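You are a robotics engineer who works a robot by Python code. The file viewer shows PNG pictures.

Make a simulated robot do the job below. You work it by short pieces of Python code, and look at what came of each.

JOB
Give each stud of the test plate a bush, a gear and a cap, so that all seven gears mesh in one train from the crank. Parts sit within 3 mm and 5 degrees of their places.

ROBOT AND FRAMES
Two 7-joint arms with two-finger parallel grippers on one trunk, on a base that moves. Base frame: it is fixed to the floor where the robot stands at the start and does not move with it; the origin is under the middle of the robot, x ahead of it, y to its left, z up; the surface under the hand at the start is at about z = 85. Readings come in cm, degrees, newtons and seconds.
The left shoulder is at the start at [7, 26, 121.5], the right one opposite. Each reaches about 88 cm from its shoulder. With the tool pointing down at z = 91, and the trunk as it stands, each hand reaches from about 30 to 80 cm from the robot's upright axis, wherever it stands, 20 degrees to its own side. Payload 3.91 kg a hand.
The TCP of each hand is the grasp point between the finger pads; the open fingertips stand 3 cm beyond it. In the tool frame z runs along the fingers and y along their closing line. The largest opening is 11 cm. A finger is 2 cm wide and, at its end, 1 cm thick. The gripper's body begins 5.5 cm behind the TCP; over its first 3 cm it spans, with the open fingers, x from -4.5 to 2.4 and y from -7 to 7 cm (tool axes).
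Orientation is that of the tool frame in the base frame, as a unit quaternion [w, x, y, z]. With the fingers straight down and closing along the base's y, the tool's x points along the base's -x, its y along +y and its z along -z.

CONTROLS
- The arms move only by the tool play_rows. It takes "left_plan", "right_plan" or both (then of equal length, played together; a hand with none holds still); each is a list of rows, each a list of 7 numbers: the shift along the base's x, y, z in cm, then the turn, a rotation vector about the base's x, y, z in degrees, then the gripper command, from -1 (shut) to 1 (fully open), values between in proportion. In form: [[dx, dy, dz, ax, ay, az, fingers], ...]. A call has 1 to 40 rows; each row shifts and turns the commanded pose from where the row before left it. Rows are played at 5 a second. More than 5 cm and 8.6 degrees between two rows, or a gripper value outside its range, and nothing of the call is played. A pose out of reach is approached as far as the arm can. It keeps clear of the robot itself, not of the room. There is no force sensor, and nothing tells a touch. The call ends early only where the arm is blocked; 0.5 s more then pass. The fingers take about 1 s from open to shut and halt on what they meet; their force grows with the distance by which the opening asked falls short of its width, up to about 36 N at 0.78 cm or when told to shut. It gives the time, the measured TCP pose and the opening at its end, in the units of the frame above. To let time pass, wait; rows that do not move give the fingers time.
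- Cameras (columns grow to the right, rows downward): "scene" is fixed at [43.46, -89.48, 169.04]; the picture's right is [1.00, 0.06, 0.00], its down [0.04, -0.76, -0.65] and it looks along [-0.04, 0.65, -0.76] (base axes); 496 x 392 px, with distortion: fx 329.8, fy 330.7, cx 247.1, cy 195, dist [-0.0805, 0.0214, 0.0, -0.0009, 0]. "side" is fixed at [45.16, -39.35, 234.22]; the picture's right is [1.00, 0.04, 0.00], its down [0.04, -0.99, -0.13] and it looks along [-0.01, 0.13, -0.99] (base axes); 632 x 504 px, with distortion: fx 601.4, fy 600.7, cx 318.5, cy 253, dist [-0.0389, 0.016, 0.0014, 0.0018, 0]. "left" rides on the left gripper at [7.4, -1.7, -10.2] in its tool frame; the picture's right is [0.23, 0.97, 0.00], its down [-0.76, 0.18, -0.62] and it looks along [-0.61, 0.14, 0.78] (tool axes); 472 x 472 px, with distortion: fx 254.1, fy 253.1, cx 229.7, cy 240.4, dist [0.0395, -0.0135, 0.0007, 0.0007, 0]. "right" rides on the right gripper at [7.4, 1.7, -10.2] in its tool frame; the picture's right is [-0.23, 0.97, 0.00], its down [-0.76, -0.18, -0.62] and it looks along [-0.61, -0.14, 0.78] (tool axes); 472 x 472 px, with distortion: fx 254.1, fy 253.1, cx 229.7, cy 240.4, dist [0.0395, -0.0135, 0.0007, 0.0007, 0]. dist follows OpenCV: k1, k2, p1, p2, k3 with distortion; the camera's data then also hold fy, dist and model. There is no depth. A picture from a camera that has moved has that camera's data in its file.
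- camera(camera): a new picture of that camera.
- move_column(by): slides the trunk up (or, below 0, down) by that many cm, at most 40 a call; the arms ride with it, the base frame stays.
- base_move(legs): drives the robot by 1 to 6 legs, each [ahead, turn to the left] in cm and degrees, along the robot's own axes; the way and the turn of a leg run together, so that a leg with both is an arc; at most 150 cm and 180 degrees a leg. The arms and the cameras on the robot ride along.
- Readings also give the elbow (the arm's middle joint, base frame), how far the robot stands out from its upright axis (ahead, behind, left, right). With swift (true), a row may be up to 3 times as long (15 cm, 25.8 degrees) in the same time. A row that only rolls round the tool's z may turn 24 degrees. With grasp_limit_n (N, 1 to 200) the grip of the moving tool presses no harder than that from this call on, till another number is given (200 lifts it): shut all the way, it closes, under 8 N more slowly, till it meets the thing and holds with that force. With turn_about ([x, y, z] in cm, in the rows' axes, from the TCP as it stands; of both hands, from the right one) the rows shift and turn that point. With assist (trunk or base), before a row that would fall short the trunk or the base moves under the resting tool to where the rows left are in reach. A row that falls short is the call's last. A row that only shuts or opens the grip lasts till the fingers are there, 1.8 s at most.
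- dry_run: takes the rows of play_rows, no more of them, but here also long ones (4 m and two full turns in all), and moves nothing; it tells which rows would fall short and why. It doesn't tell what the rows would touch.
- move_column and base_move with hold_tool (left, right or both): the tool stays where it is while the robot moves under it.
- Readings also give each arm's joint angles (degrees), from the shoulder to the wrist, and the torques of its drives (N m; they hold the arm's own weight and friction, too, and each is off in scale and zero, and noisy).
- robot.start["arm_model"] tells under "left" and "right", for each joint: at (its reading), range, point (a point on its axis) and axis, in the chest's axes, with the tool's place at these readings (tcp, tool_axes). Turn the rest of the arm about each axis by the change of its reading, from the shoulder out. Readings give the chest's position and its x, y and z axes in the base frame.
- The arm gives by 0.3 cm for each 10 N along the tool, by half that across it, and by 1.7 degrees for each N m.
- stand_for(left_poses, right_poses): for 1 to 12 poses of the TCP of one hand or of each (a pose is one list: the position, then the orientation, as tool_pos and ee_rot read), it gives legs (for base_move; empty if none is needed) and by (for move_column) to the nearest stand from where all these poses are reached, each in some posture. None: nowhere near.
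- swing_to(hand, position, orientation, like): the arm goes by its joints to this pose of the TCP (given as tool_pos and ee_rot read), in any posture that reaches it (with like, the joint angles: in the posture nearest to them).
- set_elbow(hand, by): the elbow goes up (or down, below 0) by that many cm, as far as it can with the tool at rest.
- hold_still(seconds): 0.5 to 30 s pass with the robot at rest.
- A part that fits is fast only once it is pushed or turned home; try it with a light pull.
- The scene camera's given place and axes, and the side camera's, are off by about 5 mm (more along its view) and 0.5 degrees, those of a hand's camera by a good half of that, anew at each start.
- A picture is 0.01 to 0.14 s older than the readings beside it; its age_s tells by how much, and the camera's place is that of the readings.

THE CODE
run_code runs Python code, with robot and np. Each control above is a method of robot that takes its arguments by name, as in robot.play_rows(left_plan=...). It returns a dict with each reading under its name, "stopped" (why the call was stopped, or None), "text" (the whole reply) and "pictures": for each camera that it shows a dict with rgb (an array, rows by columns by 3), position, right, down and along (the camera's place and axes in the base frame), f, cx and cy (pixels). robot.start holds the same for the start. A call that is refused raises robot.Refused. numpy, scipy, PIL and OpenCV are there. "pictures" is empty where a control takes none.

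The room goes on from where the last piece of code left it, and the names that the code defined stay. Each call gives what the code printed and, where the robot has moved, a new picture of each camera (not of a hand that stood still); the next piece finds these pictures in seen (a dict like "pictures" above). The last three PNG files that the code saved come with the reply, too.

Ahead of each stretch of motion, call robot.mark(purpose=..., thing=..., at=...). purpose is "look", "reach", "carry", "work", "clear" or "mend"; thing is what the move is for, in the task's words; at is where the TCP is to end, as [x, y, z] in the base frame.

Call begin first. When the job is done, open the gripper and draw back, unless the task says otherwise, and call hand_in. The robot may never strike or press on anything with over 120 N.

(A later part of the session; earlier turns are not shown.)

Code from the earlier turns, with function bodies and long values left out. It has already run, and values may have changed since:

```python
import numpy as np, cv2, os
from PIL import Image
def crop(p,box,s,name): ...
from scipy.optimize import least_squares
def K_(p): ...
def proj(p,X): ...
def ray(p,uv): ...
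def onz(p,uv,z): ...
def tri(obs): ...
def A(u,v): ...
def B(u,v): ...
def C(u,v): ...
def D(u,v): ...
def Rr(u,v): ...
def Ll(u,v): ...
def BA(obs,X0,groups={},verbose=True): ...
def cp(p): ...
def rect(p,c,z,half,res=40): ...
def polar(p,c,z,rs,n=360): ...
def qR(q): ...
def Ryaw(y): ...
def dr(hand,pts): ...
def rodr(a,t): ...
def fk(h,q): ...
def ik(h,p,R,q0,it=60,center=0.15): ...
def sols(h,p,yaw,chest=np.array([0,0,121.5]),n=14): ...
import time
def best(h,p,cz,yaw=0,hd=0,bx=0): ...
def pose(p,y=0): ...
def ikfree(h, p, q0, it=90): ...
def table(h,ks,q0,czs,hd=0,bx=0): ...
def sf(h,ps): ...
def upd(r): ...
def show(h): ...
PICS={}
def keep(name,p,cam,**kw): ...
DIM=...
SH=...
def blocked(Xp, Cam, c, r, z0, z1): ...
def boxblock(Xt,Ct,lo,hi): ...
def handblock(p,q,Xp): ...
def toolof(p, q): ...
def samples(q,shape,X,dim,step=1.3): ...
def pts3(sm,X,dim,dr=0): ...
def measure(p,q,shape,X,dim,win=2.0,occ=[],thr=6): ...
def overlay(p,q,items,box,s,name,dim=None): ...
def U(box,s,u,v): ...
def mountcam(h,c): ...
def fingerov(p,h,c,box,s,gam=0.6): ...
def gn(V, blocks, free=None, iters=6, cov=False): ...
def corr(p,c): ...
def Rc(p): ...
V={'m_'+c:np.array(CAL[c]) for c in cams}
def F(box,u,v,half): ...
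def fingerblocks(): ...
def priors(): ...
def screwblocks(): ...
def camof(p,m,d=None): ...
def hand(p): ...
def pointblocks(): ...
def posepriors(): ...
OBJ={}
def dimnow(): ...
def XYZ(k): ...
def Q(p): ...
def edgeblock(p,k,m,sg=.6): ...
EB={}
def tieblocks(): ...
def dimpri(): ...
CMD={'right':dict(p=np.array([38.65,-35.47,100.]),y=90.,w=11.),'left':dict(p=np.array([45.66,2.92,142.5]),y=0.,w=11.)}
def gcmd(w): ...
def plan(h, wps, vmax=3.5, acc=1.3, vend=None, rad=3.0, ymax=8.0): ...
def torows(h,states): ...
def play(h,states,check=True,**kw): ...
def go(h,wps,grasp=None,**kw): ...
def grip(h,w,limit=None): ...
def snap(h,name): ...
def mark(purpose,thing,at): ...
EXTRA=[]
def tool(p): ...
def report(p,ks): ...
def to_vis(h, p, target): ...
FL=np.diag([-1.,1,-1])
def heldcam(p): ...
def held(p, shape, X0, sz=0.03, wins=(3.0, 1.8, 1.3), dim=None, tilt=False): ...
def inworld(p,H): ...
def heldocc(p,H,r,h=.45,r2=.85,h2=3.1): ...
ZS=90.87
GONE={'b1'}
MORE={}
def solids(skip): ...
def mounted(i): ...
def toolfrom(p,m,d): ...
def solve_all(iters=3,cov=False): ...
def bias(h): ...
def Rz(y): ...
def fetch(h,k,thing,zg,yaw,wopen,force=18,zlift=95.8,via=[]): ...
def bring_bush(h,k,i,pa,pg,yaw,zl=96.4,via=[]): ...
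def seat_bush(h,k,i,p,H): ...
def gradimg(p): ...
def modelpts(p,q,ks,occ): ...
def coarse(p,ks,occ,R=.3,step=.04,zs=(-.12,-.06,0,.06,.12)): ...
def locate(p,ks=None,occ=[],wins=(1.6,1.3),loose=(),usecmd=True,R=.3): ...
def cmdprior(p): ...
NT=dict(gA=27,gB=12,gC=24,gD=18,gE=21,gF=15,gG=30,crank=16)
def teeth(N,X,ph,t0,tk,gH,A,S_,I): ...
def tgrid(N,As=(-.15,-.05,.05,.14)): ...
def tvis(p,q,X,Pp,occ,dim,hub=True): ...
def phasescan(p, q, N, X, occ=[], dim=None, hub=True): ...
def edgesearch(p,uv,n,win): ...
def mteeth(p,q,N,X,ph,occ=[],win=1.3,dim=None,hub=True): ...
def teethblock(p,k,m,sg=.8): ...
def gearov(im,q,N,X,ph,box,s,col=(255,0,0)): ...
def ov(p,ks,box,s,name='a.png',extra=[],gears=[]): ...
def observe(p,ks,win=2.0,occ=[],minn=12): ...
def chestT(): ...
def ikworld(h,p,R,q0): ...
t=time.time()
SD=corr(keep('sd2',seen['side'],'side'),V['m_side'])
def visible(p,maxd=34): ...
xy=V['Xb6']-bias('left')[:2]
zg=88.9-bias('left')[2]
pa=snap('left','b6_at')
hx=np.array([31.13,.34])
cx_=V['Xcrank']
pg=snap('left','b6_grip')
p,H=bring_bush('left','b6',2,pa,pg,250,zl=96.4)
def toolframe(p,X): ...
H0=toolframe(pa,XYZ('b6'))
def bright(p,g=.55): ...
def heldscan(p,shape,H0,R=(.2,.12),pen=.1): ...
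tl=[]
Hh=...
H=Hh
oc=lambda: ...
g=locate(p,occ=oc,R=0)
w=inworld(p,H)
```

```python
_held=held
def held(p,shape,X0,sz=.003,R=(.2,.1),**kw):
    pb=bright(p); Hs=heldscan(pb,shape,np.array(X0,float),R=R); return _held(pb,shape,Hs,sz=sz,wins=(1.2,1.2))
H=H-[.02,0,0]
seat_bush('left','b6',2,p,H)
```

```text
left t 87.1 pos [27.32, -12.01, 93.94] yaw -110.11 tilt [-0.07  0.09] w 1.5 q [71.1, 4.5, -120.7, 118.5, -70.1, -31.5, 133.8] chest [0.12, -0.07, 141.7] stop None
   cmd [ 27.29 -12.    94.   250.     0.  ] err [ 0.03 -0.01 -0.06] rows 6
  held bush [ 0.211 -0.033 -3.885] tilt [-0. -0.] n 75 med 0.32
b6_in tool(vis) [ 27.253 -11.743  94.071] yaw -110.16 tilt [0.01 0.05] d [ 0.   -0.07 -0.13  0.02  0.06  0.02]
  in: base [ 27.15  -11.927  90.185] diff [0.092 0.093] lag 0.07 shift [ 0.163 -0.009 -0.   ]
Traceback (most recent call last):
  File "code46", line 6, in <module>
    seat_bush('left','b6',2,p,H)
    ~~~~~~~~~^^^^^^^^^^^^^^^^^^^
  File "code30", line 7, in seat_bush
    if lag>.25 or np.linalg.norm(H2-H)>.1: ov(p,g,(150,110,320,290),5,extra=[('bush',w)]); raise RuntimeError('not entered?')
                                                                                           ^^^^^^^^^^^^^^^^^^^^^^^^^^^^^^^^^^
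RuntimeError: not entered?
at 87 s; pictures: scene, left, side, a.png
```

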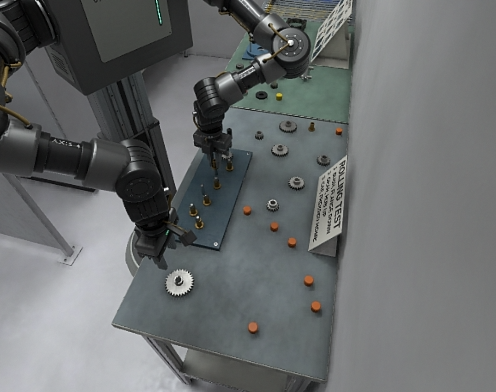

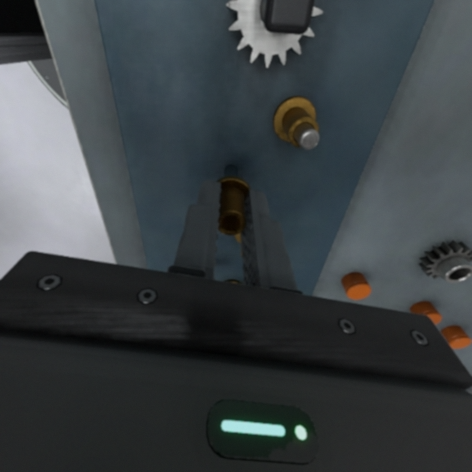

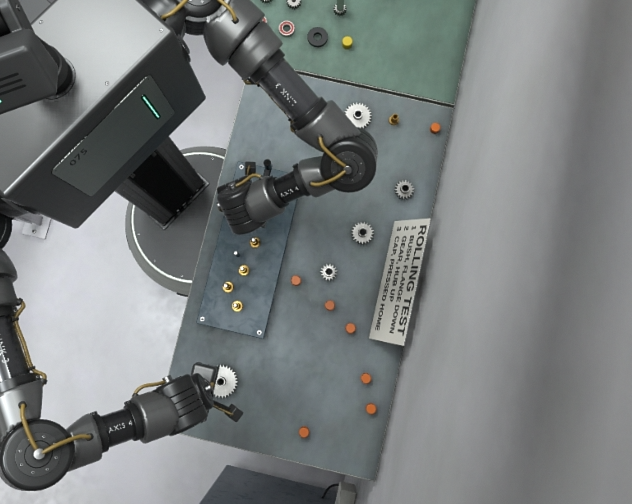

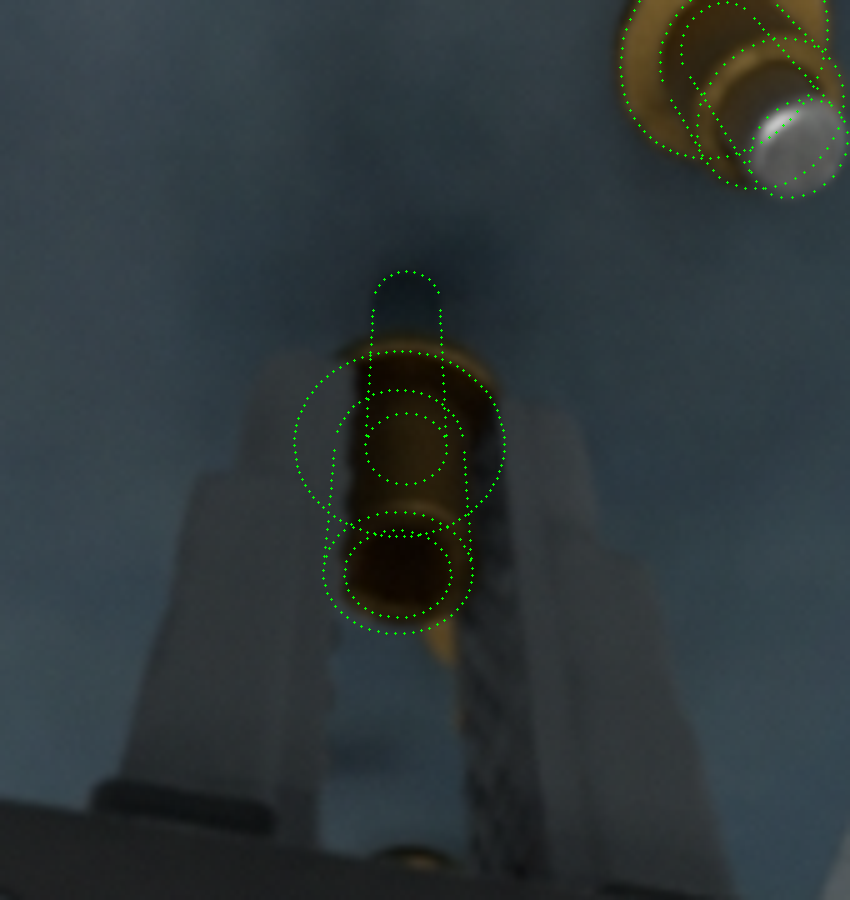

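```python
def slip(p1,p2,H,zr,r):
    # image shift (px) of the held part's top between two pictures
    q=heldcam(p1); u=proj(q,H+[0,0,zr])[0]; rad=int(r*q['f']/((H+[0,0,zr]-q['position'])@Rc(q)[2])*.95)
    f=lambda p:cv2.GaussianBlur(np.log(p['rgb'].astype(np.float32)+8),(0,0),.7)
    a,b=f(p1),f(p2); yy,xx=np.mgrid[-rad:rad+1,-rad:rad+1]; m=xx**2+yy**2<=rad**2; X=(xx[m]+u[0]).astype(np.float32)[None];Y=(yy[m]+u[1]).astype(np.float32)[None]
    A_=cv2.remap(a,X,Y,cv2.INTER_LINEAR)[0]; A_=A_-A_.mean(0); res=[]
    for dx in np.arange(-3,3.01,.2):
        for dy in np.arange(-6,6.01,.2):
            B_=cv2.remap(b,X+np.float32(dx),Y+np.float32(dy),cv2.INTER_LINEAR)[0]; B_=B_-B_.mean(0); res.append(((A_*B_).sum()/np.sqrt((A_**2).sum()*(B_**2).sum()),dx,dy))
    return np.round(max(res),2)
print(slip(PICS['b6_over'],PICS['b6_in'],H,3.05,.78),slip(PICS['b6_grip'],PICS['b6_over'],H,3.05,.78))
Image.fromarray(np.hstack([np.array(Image.fromarray(bright(PICS[n])['rgb']).crop((200,165,265,245)).resize((520,640),Image.BICUBIC)) for n in('b6_over','b6_in')])).save('a.png')
```

```text
[0.99 0.   0.  ] [ 0.94 -0.2  -0.2 ]
at 87 s; pictures: a.png
```

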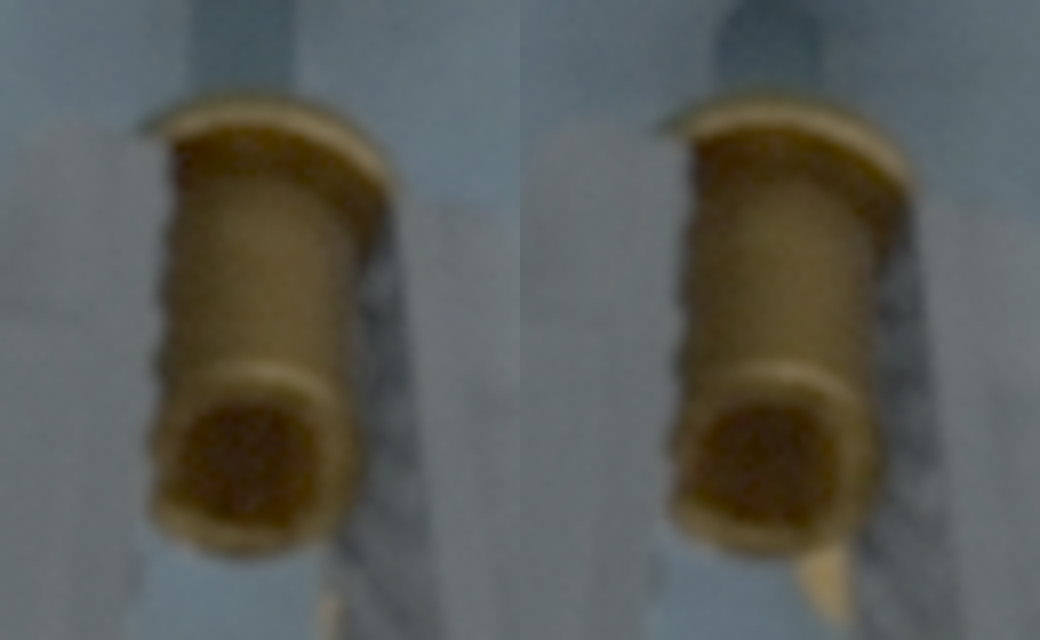

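```python
def finish_bush(h,k,i,p,H):
    w=inworld(p,H); d=V['Xs%d'%i]-w[:2]; c=CMD[h]['p']; dz=w[2]-V['Dzp'][0]-.02; print('  diff',np.round(d,3))
    go(h,[(c+[d[0]*.5,d[1]*.5,-dz],None,0)],vmax=1.2,acc=.5,vend=.3)
    mark('clear','bush',CMD[h]['p']+[0,0,5]); grip(h,3.0); mounted(i)
    p=snap(h,k+'_rel'); g=locate(p); solve_all(); report(p,g)
    ov(p,g,(150,110,320,290),5,'c.png')
def seat_bush(h,k,i,p0,H):
    w=inworld(p0,H); d=V['Xs%d'%i]-w[:2]; c=CMD[h]['p']; y=CMD[h]['y']; tot=w[2]-(ZS-.75); z0=tool(p0)[1][2]
    play(h,np.array([np.r_[c[:2]+d*.85,c[2]-tot*f,y,0] for f in(.12,.3,.48,.66,.83,1)]))
    p=snap(h,k+'_in'); g=locate(p,occ=lambda:heldocc(p,H,1.3),usecmd=False); s=slip(p0,p,H,3.05,.78)
    lag=tool(p)[1][2]-(z0-tot); print('  in: lag %.2f'%lag,'slip',s)
    if lag>.25 or np.hypot(*s[1:])>1: ov(p,g,(150,110,320,290),5,extra=[('bush',inworld(p,H))]); raise RuntimeError('not entered?')
    finish_bush(h,k,i,p,H)
finish_bush('left','b6',2,PICS['b6_in'],H)
def held(p,shape,X0,sz=.003,R=(.09,.06),**kw):
    pb=bright(p); Hs=heldscan(pb,shape,np.array(X0,float),R=R); return _held(pb,shape,Hs,sz=sz,wins=(1.1,))
def bring_bush(h,k,i,pa,pg,yaw,zl=96.4,via=[]):
    H0=toolframe(pa,XYZ(k)); print('  before closing',np.round(H0,3)); H0[1]=-.02
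    H=held(pg,'bush',H0); H[0]=(H[0]*2+H0[0])/3; hz=H[2]
    xy=V['Xs%d'%i]-(Rz(yaw)@H)[:2]-bias(h)[:2]; c=CMD[h]['p']; zo=ZS+.65-hz-bias(h)[2]
    mark('carry','bush',[*xy,V['Dzp'][0]-hz])
    go(h,[([c[0],c[1],zl],None,0)]+via+[([*xy,zl],yaw,0),([*xy,zo],yaw,0)],rad=[2.5]+[4]*len(via)+[.8])
    p=snap(h,k+'_over'); print('  slip',slip(pg,p,H,3.05,.78)); oc=lambda:heldocc(p,H,1.3)
    g=locate(p,occ=oc); solve_all(); g=locate(p,occ=oc,R=0); solve_all(); report(p,g)
    w=inworld(p,H); d=V['Xs%d'%i]-w[:2]; print('bush base',np.round(w,3),'diff',np.round(d,3))
    ov(bright(p),g,(130,80,340,290),5,extra=[('bush',w)])
    return p,H
pa,pg=fetch('left','b7','bush',88.9,250,3.6,zlift=96.2,via=[([42,-7,96.2],250,3.6)])
p,H=bring_bush('left','b7',4,pa,pg,250,zl=96.4)
```

```text
diff [ 0.028 -0.057]
left t 88.5 pos [27.29, -12.05, 90.42] yaw -110.11 tilt [0.03 0.16] w 1.5 q [66.7, 5.4, -122.0, 112.1, -66.5, -33.8, 126.4] chest [-0.01, 0.07, 141.8] stop None
   cmd [ 27.3  -12.03  90.34 250.     0.  ] err [-0.01 -0.02  0.08] rows 5
left t 89.3 pos [27.32, -12.08, 90.4] yaw -110.11 tilt [0.03 0.16] w 3.03 q [66.7, 5.5, -122.0, 112.1, -66.5, -33.9, 126.4] chest [0.03, -0.01, 141.71] stop None
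   cmd [ 27.3  -12.03  90.34 250.     3.  ] err [ 0.02 -0.05  0.06] rows 1
b6_rel tool(vis) [ 27.295 -11.836  90.392] yaw -110.14 tilt [0.04 0.19] d [ 0.11 -0.14 -0.12  0.07  0.08 -0.02]
   s2 [ 27.235 -11.861] n 35 med 0.35
   s1 [31.568 -8.905] n 43 med 0.22
   m3 [ 28.162 -17.409] n 49 med 0.23
   m1 [31.564 -8.932] n 165 med 0.16
   m2 [ 27.258 -11.833] n 141 med 0.14
left t 93.7 pos [61.78, 16.04, 88.69] yaw -110.20 tilt [-0.09 -0.07] w 3.61 q [70.1, 64.9, -122.7, 90.9, -39.2, -9.0, 44.5] chest [0.06, -0.03, 141.61] stop None
   cmd [ 61.89  15.98  88.87 250.     3.6 ] err [-0.11  0.06 -0.18] rows 19
b7_at tool(vis) [61.739 16.107 88.907] yaw -110.34 tilt [-0.12  0.07] d [ 0.07 -0.06  0.06  0.11 -0.08 -0.09]
   b7 [61.866 16.251] n 212 med 0.21
   part-tool [0.13 0.14]
left t 94.8 pos [61.83, 16.07, 88.83] yaw -110.20 tilt [0. 0.] w 1.5 q [70.0, 64.8, -122.7, 90.7, -39.1, -8.9, 44.5] chest [0.03, -0.03, 141.61] stop None
   cmd [ 61.89  15.98  88.87 250.     0.  ] err [-0.06  0.09 -0.04] rows 1
  before closing [-0.178  0.078 -3.95 ]
  held bush [-0.205 -0.032 -3.95 ] tilt [-0. -0.] n 84 med 0.26
left t 99.3 pos [24.19, -21.09, 95.59] yaw -110.20 tilt [0. 0.] w 1.49 q [74.3, -6.7, -116.4, 104.6, -69.9, -21.2, 131.3] chest [0.14, -0.02, 141.55] stop None
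   cmd [ 24.12 -21.09  95.44 250.     0.  ] err [0.07 0.   0.15] rows 20
  slip [ 0.93 -0.2   0.  ]
b7_over tool(vis) [ 24.08  -20.948  95.603] yaw -110.27 tilt [ 0.02 -0.06] d [-0.05 -0.06 -0.18  0.01  0.16  0.04]
   s3 [ 28.151 -17.426] n 35 med 0.42
   s4 [ 24.108 -20.729] n 26 med 0.12
   c1 [ 38.734 -26.382] n 51 med 0.10
   m6 [ 22.173 -28.713] n 53 med 0.19
   m3 [ 28.163 -17.421] n 119 med 0.11
   m2 [ 27.243 -11.859] n 31 med 0.16
bush base [ 24.12  -20.757  91.652] diff [-0.011  0.027]
at 99 s; pictures: scene, left, side, c.png, a.png
```

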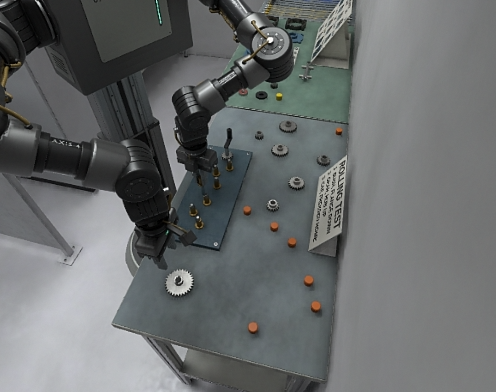

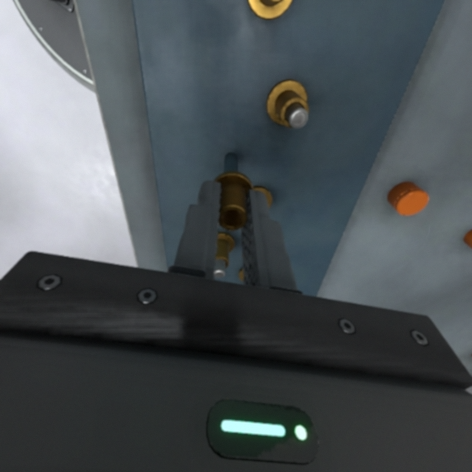

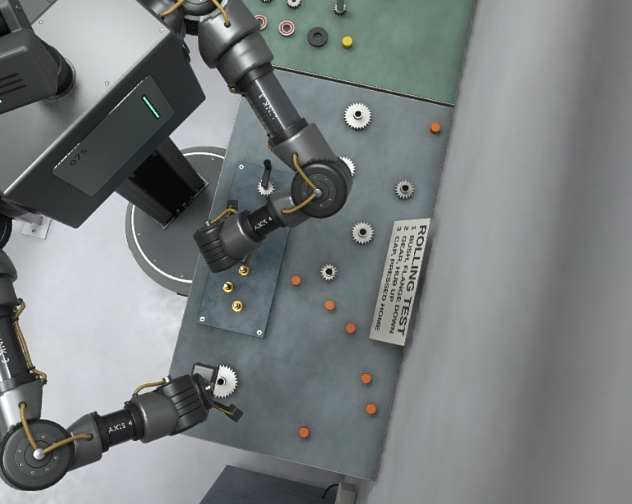

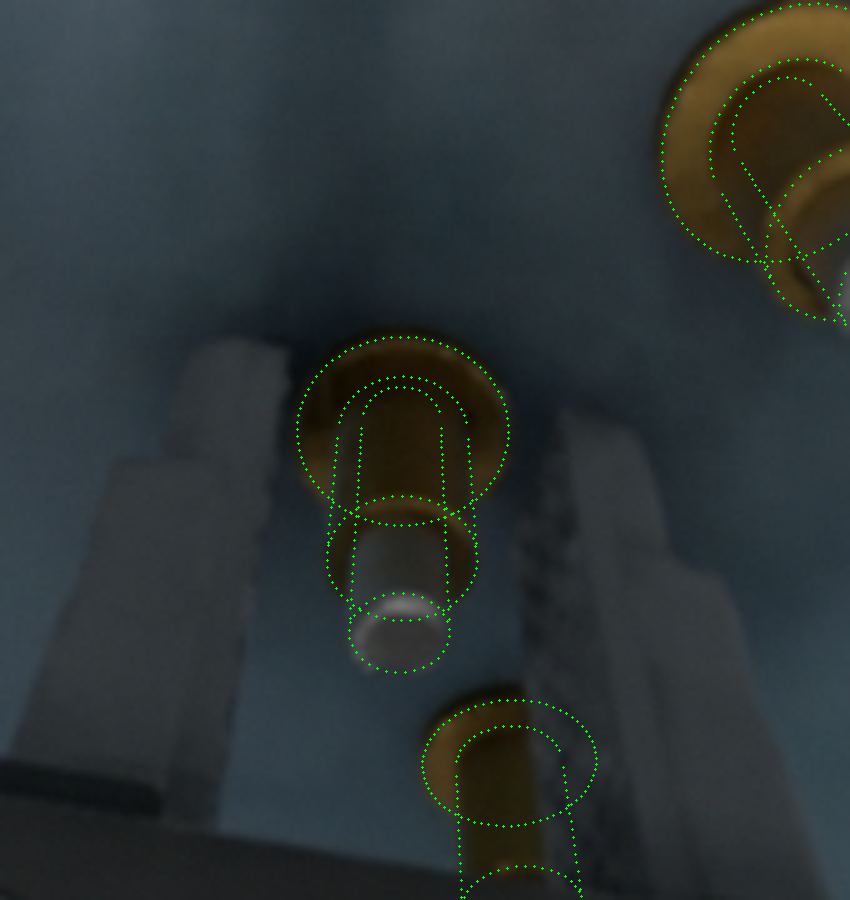

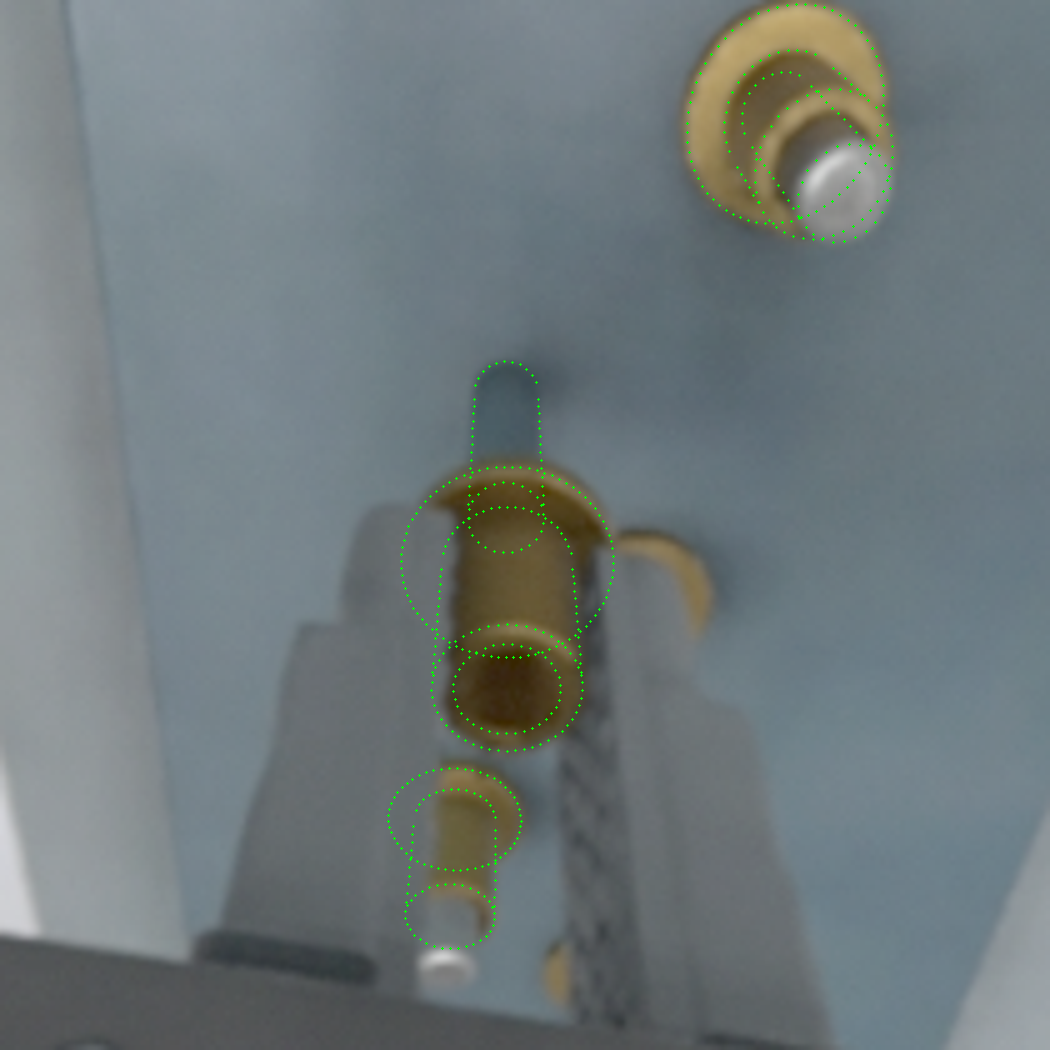

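```python
seat_bush('left','b7',4,p,H)
def reach(h,k,thing,zg,yaw,wopen,zlift=96.0,via=[],shape_r=.4):
    c=CMD[h]['p']; xy=V['X'+k]-bias(h)[:2]; zg=zg-bias(h)[2]
    mark('reach',thing,[*xy,zg])
    go(h,[([c[0],c[1],max(zlift,c[2]+.01)],None,None)]+via+[([*xy,zlift-.5],yaw,wopen),([*xy,zg],yaw,wopen)],rad=[1.2]+[4]*len(via)+[2.5],vend=.4)
    pa=snap(h,k+'_at'); g=locate(pa,loose=(k,)); solve_all(); g=locate(pa,R=0); solve_all(); report(pa,g); print('   part in tool',np.round(toolframe(pa,XYZ(k)),3))
    ov(bright(pa),g,(130,100,340,290),5,'a.png')
    return pa
pa=reach('left','gA','gear',89.35,250,4.2,zlift=96.2,via=[([40,-9,96.2],250,4.2)])
```

```text
left t 100.8 pos [24.1, -21.17, 93.9] yaw -110.20 tilt [-0.07  0.09] w 1.49 q [72.4, -6.6, -117.5, 102.2, -68.6, -22.3, 129.0] chest [0.1, -0.02, 141.55] stop None
   cmd [ 24.11 -21.07  93.91 250.     0.  ] err [-0.01 -0.1  -0.01] rows 6
  in: lag -0.09 slip [ 0.95 -0.2   0.  ]
  diff [ 0.067 -0.018]
left t 102.1 pos [24.2, -21.11, 90.48] yaw -110.20 tilt [-0.07  0.09] w 1.49 q [68.5, -6.5, -119.7, 96.6, -65.3, -24.2, 123.6] chest [0.12, -0.03, 141.55] stop None
   cmd [ 24.14 -21.08  90.42 250.     0.  ] err [ 0.06 -0.03  0.06] rows 5
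left t 102.8 pos [24.22, -21.06, 90.45] yaw -110.20 tilt [-0.07  0.09] w 3.01 q [68.4, -6.4, -119.8, 96.7, -65.3, -24.3, 123.6] chest [0.1, -0.03, 141.55] stop None
   cmd [ 24.14 -21.08  90.42 250.     3.  ] err [0.08 0.02 0.03] rows 1
b7_rel tool(vis) [ 24.057 -20.881  90.439] yaw -110.27 tilt [0.09 0.1 ] d [-0.04 -0.04 -0.14  0.09  0.11  0.04]
   s3 [ 28.157 -17.437] n 48 med 0.43
   s4 [ 24.106 -20.742] n 44 med 0.20
   c1 [ 38.733 -26.393] n 42 med 0.20
   m5 [ 25.814 -24.45 ] n 48 med 0.17
   m3 [ 28.164 -17.437] n 163 med 0.18
   m2 [ 27.239 -11.885] n 25 med 0.08
   m4 [ 24.123 -20.714] n 143 med 0.16
left t 107.3 pos [52.36, 16.67, 89.14] yaw -110.11 tilt [-0.13  0.19] w 4.2 q [64.6, 68.8, -121.4, 108.4, -38.2, -23.8, 50.9] chest [0.12, 0.01, 141.6] stop None
   cmd [ 52.54  16.58  89.3  250.     4.2 ] err [-0.18  0.09 -0.16] rows 20
gA_at tool(vis) [52.329 16.682 89.317] yaw -110.26 tilt [-0.15  0.33] d [ 0.01 -0.   -0.04  0.04  0.01 -0.06]
   gA [52.48  16.717] n 147 med 0.21
   part in tool [-0.065  0.149 -4.358]
at 107 s; pictures: scene, left, side, c.png, a.png
```

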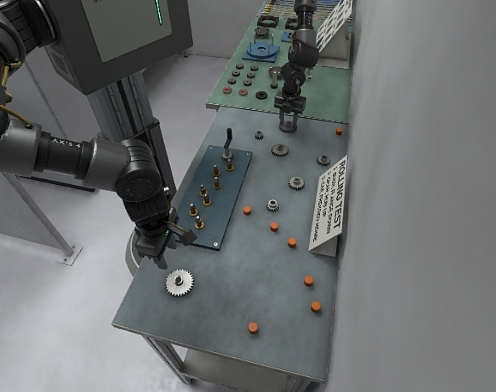

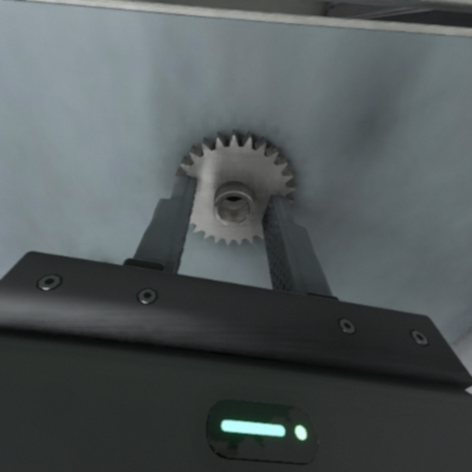

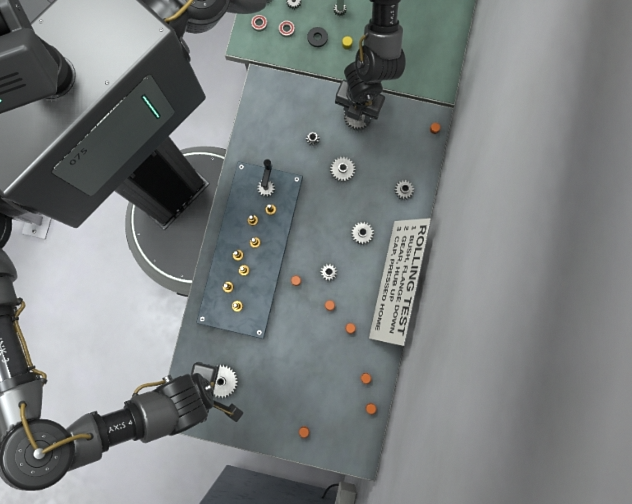

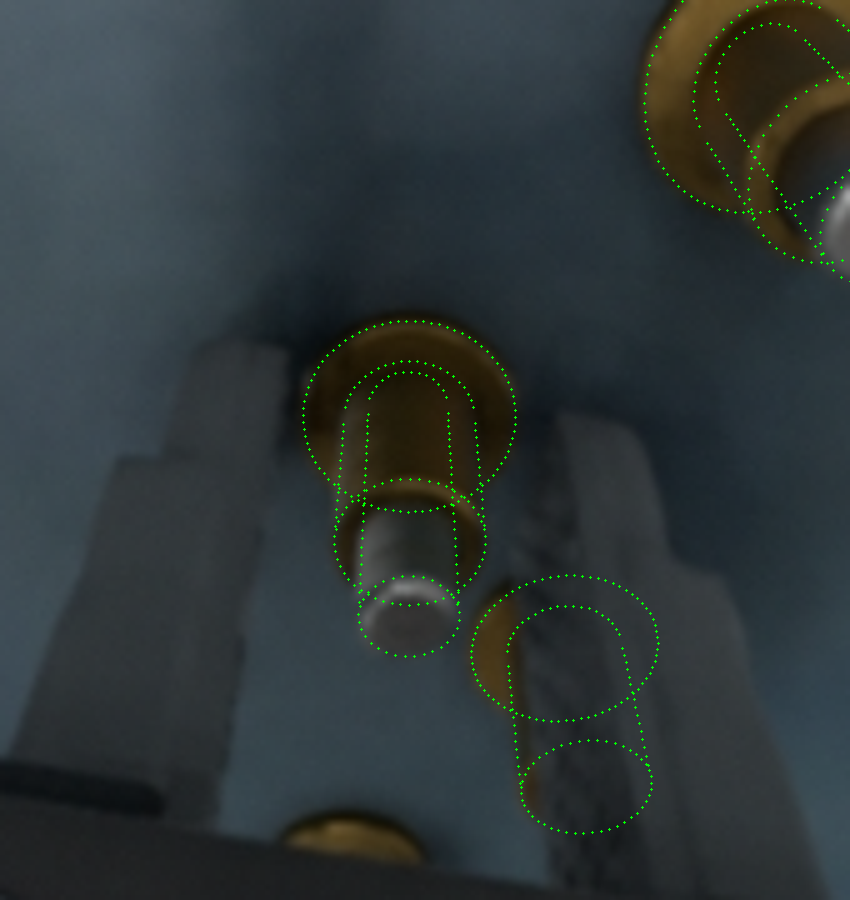

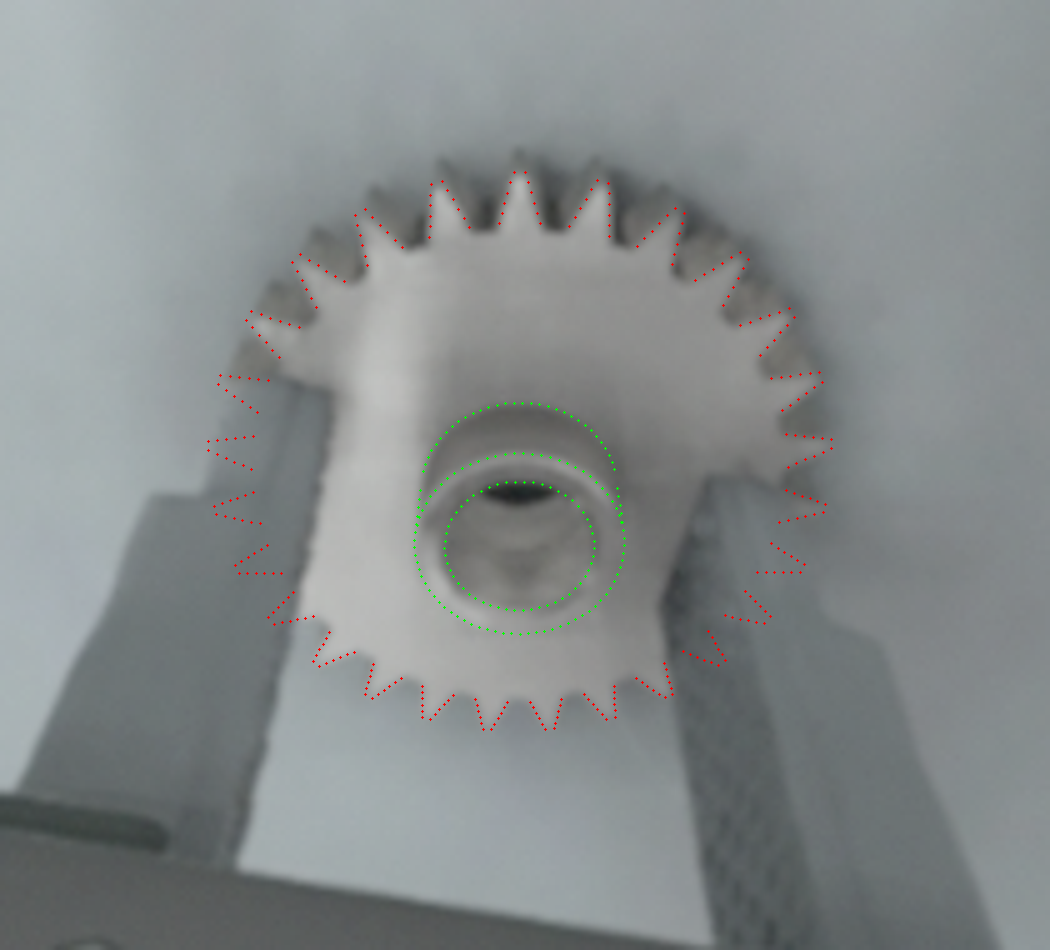

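```python
def yawof(p):
    Rt=tool(p)[0]; y=np.degrees(np.arctan2(-Rt[1,0],-Rt[0,0])); c=p['cmd']['y']; return c+(y-c+180)%360-180
def heldgear(p,N,H0,T0,wins=(2.2,1.5,1.2),tilt=False,sz=.003,show_=None):
    q=heldcam(p); dim=dimnow(); H0=np.array(H0,float); W={'X':H0.copy(),'T':np.array([T0]),'t':np.zeros(2),'dw':np.zeros(1)}; pb=bright(p,.7)
    def tl(L,X,t): return X+L+np.c_[np.radians(t[0])*L[:,2],np.radians(t[1])*L[:,2],-np.radians(t[0])*L[:,0]-np.radians(t[1])*L[:,1]]
    for win in wins:
        m=mteeth(pb,q,N,W['X'],W['T'][0],win=win); mh=measure(pb,q,'hub',W['X'],dim,win=min(win,1.5))
        def f1(X,T,t,dw): return ((proj(q,tl(teeth(N,np.zeros(3),T[0],dim['t0']+dw[0],dim['tk'],dim['gH'],m['A'],m['S'],m['I']),X,t))-m['uv'])*m['n']).sum(1)*m['w']/.6
        B=[(f1,['X','T','t','dw'],.8),((lambda X:(X-H0)/[.5,.5,sz]),['X'],0),((lambda t:t/(5 if tilt else .01)),['t'],0),((lambda d:d/.03),['dw'],0)]
        if mh:
            L=pts3(mh['sm'],np.zeros(3),dim); B.append(((lambda X,t:((proj(q,tl(L,X,t))-mh['uv'])*mh['n']).sum(1)*mh['w']/.9),['X','t'],.8))
        gn(W,B)
    print('  heldgear',np.round(W['X'],3),'T %.2f'%W['T'][0],'tilt',np.round(W['t'],1),'n',len(m['uv']),'med %.2f'%np.median(np.abs(f1(W['X'],W['T'],W['t'],W['dw']))*.6))
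    return W['X'],W['T'][0]
CHAIN=['crank','gA_m','gF_m','gG_m','gB_m','gE_m','gC_m','gD_m']
def meshphase(i,Xi):
    # tooth phase that gear i must have to fit its forerunner
    a=CHAIN[i-1]; Na=NT[a.split('_')[0]]; Nb=NT[CHAIN[i].split('_')[0]]; d=np.array(Xi[:2])-V['X'+a]; al=np.degrees(np.arctan2(d[1],d[0]))
    ua=((al-V['T'+a][0])*Na/360)%1; return al+180-(.5-ua)*360/Nb,360/Nb
def wrap(a,P): return (a+P/2)%P-P/2
def gearocc(p,H,N):
    w=inworld(p,H); return [(w,N*.125+.33,w[2]-.05,w[2]+1.25),(w,1.25,w[2],w[2]+2.45)]
def bring_gear(h,k,i,pa,yaw0,via=[],zl=96.8,zb=90.1):
    N=NT[k]; H0=toolframe(pa,XYZ(k)); T0=V['T'+k][0]-yawof(pa)
    grip(h,0,limit=30); GONE.add(k); pg=snap(h,k+'_grip'); H0[1]=-.02
    H,T=heldgear(pg,N,H0,T0)
    ph,P=meshphase(i,V['Xm%d'%i]); yb=yawof(pa)-pa['cmd']['y']; yaw=yaw0+wrap(ph-T-yaw0,P)-yb*.7
    xy=V['Xm%d'%i]-(Rz(yaw)@H)[:2]-bias(h)[:2]; c=CMD[h]['p']; zo=zb-H[2]-bias(h)[2]
    mark('carry','gear',[*xy,V['Dzg'][0]-H[2]])
    go(h,[([c[0],c[1],zl],None,0)]+[(v,(yaw if y is None else y),0) for v,y in via]+[([*xy,zl],yaw,0),([*xy,zo],yaw,0)],rad=[2.5]+[4]*len(via)+[.8],vend=.4)
    p=snap(h,k+'_over'); return (p,)+check_gear(p,k,i,H,T)
def check_gear(p,k,i,H,T,usecmd=True):
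    N=NT[k]; H,T=heldgear(p,N,H,T); oc=lambda:gearocc(p,H,N)
    g=locate(p,occ=oc,usecmd=usecmd); solve_all(); g=locate(p,occ=oc,R=0,usecmd=usecmd); solve_all(); report(p,g)
    w=inworld(p,H); d=V['Xm%d'%i]-w[:2]; ph,P=meshphase(i,V['Xm%d'%i]); e=wrap(ph-T-yawof(p),P)
    print('gear base',np.round(w,3),'diff',np.round(d,3),'phase err %.2f deg = %.3f cm'%(e,np.radians(e)*N*.125),'teeth obs',[e_[1] for e_ in EB if e_[0]==p['name'] and e_[1][0]=='t'])
    ov(bright(p,.7),visible(p),(110,10,390,290),4,'a.png',extra=[('hub',w)],gears=[(N,w,T+yawof(p))])
    return H,T,d,e
p,H,T,d,e=bring_gear('left','gA',1,pa,250,via=[([42,-8,96.8],None)])
```

```text
left t 109.2 pos [52.39, 16.46, 89.34] yaw -109.70 tilt [-0.09 -0.07] w 2.26 q [64.4, 69.1, -121.2, 108.5, -37.8, -23.7, 51.0] chest [0.16, 0.01, 141.6] stop None
   cmd [ 52.54  16.58  89.3  250.     0.  ] err [-0.15 -0.12  0.04] rows 1
  heldgear [-0.038  0.012 -4.358] T -246.45 tilt [0. 0.] n 138 med 0.14
left t 113.6 pos [31.62, -9.2, 94.41] yaw -107.25 tilt [ 0.23 -0.12] w 2.26 q [72.0, 13.7, -120.7, 121.8, -68.5, -33.0, 129.7] chest [-0.07, -0.15, 141.91] stop None
   cmd [ 31.62  -9.13  94.41 252.54   0.  ] err [ 0.   -0.07 -0.  ] rows 16
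  heldgear [-0.036  0.008 -4.358] T -246.45 tilt [0. 0.] n 138 med 0.13
gA_over tool(vis) [31.578 -9.023 94.56 ] yaw -107.34 tilt [ 0.05 -0.08] d [-0.06 -0.14 -0.09 -0.01 -0.    0.04]
   scrC [37.656 -0.817] n 18 med 0.11
   gF [ 46.736 -23.926] n 54 med 0.24
   m3 [ 28.165 -17.448] n 25 med 0.12
   m2 [ 27.241 -11.898] n 14 med 0.22
gear base [31.601 -8.996 90.202] diff [-0.047  0.011] phase err -0.29 deg = -0.017 cm teeth obs ['tgF', 'tcrank']
at 114 s; pictures: scene, left, side, a.png
```

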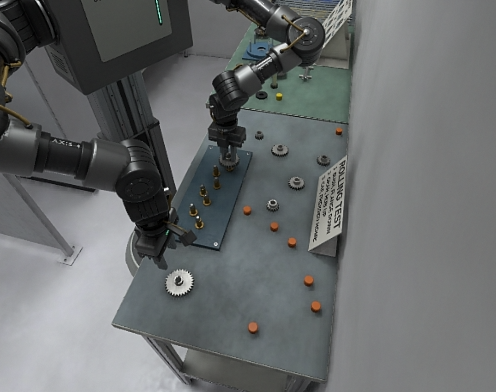

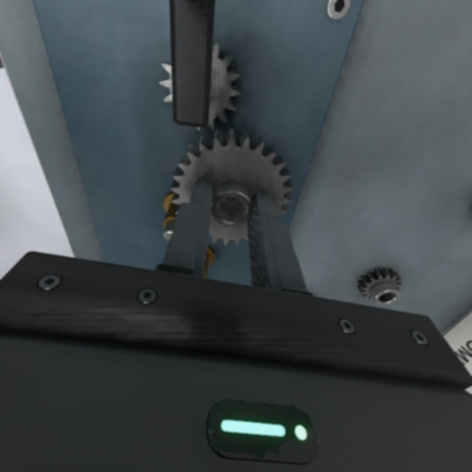

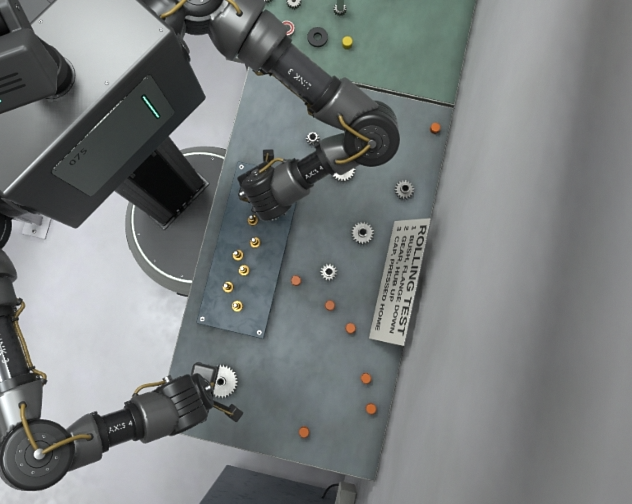

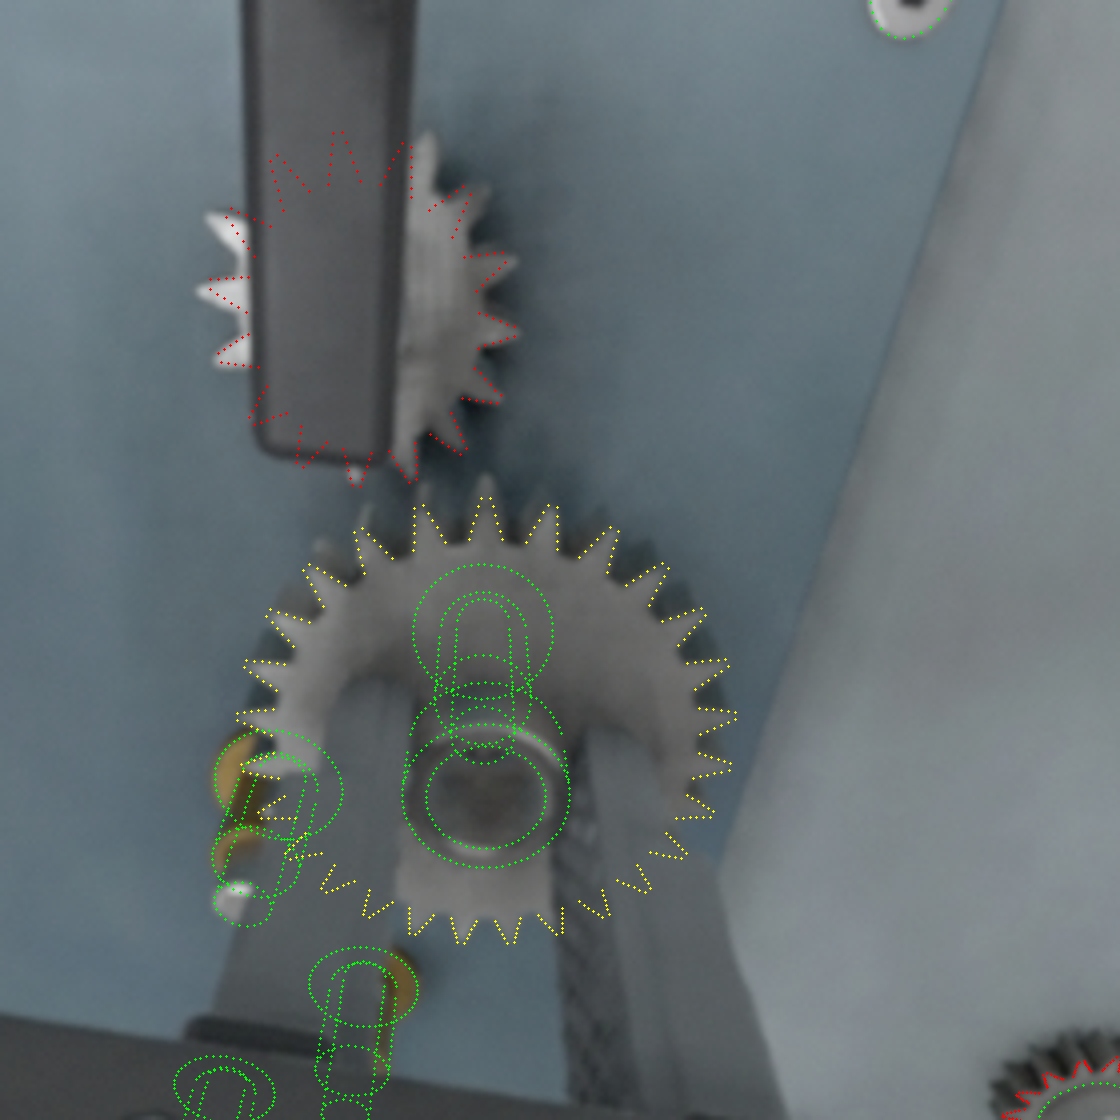

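```python
tipsA=[(428,133),(488,188),(518,262),(521,333),(503,403),(467,453),(413,484),(355,483),(214,359),(196,290),(206,212)]
p6=PICS['b6_over']
tipsB=[(222,18),(229,115),(264,191),(316,241),(376,261),(439,251),(502,209),(551,139),(583,49)]
uA=np.array([U((110,10),4,*t) for t in tipsA]); uB=np.array([U((170,0),4,*t) for t in tipsB])
for z in(87.8,88.05,88.4,88.8):
    out=[]
    for pp,u in((p,uA),(p6,uB)):
        W_=onz(Q(pp),u,z)[:,:2]; s=least_squares(lambda x:np.linalg.norm(W_-x[:2],axis=1)-x[2],[30.2,-3.8,2.1]).x
        an=np.degrees(np.unwrap(np.arctan2(*(W_-s[:2]).T[::-1])))
        print(z,pp['name'],np.round(s,3),np.round(an,1),np.round(np.diff(an),1))
Image.fromarray(np.hstack([rect(Q(pp),V['Xcrank'],88.05,3,100) for pp in(p,p6)])).save('a.png')
```

```text
87.8 gA_over [30.183 -3.819  2.299] [  59.6   35.3   12.4   -9.   -32.6  -54.4  -78.3 -101.  -170.2 -191.6
 -214.8] [-24.3 -23.  -21.4 -23.5 -21.9 -23.8 -22.8 -69.1 -21.4 -23.2]
87.8 b6_over [30.243 -3.764  2.301] [168.4 191.5 214.4 237.5 259.9 281.9 305.1 327.6 350.4] [23.1 22.9 23.1 22.3 22.1 23.2 22.6 22.8]
88.05 gA_over [30.211 -3.786  2.265] [  59.6   35.3   12.4   -9.   -32.6  -54.4  -78.3 -101.  -170.2 -191.6
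 -214.8] [-24.3 -23.  -21.4 -23.5 -21.9 -23.8 -22.8 -69.1 -21.4 -23.2]
88.05 b6_over [30.214 -3.775  2.268] [168.4 191.5 214.4 237.5 259.9 281.9 305.1 327.6 350.4] [23.1 22.9 23.1 22.3 22.1 23.2 22.6 22.8]
88.4 gA_over [30.251 -3.74   2.217] [  59.6   35.3   12.4   -9.   -32.6  -54.4  -78.3 -101.  -170.2 -191.6
 -214.8] [-24.3 -23.  -21.4 -23.5 -21.9 -23.8 -22.8 -69.1 -21.4 -23.2]
88.4 b6_over [30.173 -3.791  2.223] [168.4 191.5 214.4 237.5 259.9 281.9 305.1 327.6 350.4] [23.1 22.9 23.1 22.3 22.1 23.2 22.6 22.8]
88.8 gA_over [30.296 -3.687  2.162] [  59.6   35.3   12.4   -9.   -32.6  -54.4  -78.3 -101.  -170.2 -191.6
 -214.8] [-24.3 -23.  -21.4 -23.5 -21.9 -23.8 -22.8 -69.1 -21.4 -23.2]
88.8 b6_over [30.126 -3.809  2.171] [168.4 191.5 214.4 237.5 259.9 281.9 305.1 327.6 350.4] [23.1 22.9 23.1 22.3 22.1 23.2 22.6 22.8]
at 114 s; pictures: a.png
```

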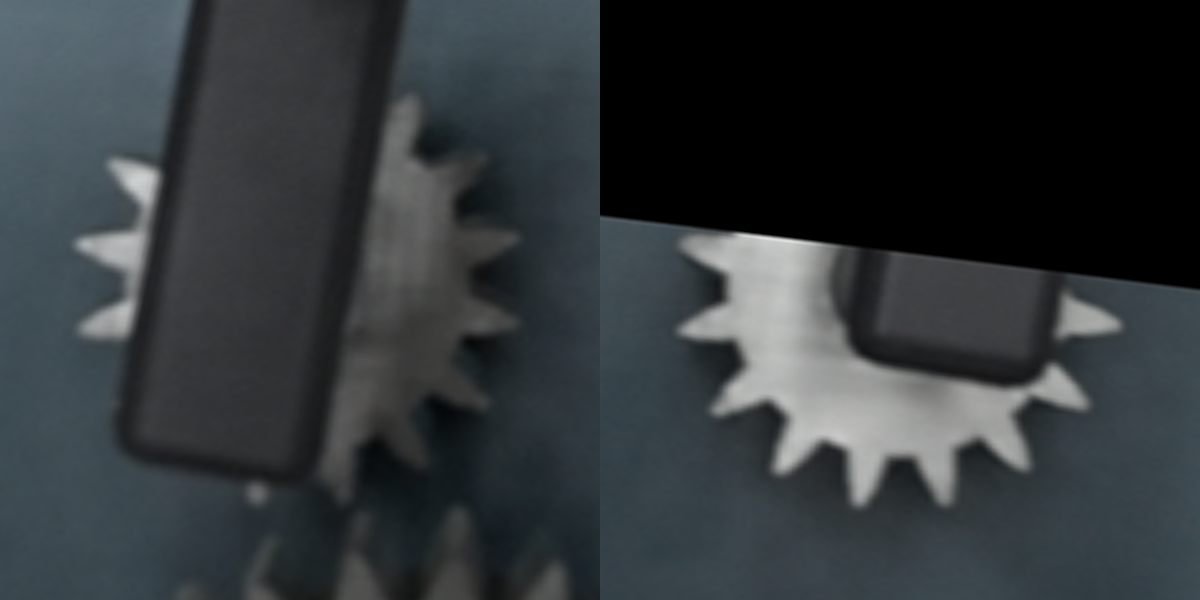

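```python
NT['crank']=16
for e_ in [e_ for e_ in EB if e_[1]=='tcrank']: EB.pop(e_)
V['Xcrank']=np.array([30.21,-3.78]); V['Tcrank']=np.array([-10.9])
for _ in range(2):
    observe(p6,['crank'],1.5); observe(p,['crank'],1.5,gearocc(p,H,27)); solve_all()
H,T,d,e=check_gear(p,'gA',1,H,T)
print(V['Xcrank'],V['Tcrank'],np.linalg.norm(V['Xcrank']-V['Xs1']),[round(float(np.linalg.norm(V['Xs%d'%i]-V['Xs%d'%(i+1)])),3) for i in range(1,7)],V['Xs1'],V['Xm1'],V['Dzg'])
```

```text
heldgear [-0.035  0.008 -4.358] T -246.46 tilt [0. 0.] n 138 med 0.13
gA_over tool(vis) [31.58  -9.036 94.559] yaw -107.33 tilt [ 0.04 -0.07] d [-0.06 -0.13 -0.08 -0.   -0.    0.03]
   scrC [37.656 -0.827] n 18 med 0.11
   gF [ 46.736 -23.925] n 54 med 0.24
   m3 [ 28.165 -17.446] n 25 med 0.12
   m2 [ 27.242 -11.896] n 14 med 0.23
gear base [31.602 -9.01  90.201] diff [-0.049  0.027] phase err -0.29 deg = -0.017 cm teeth obs ['tgF', 'tcrank']
[30.20469466 -3.75151859] [-10.53558832] 5.378263597472705 [5.231, 5.612, 5.225, 4.128, 5.662, 5.233] [31.55517373 -8.95746957] [31.55251795 -8.98377735] [86.92824224]
at 114 s; pictures: a.png
```

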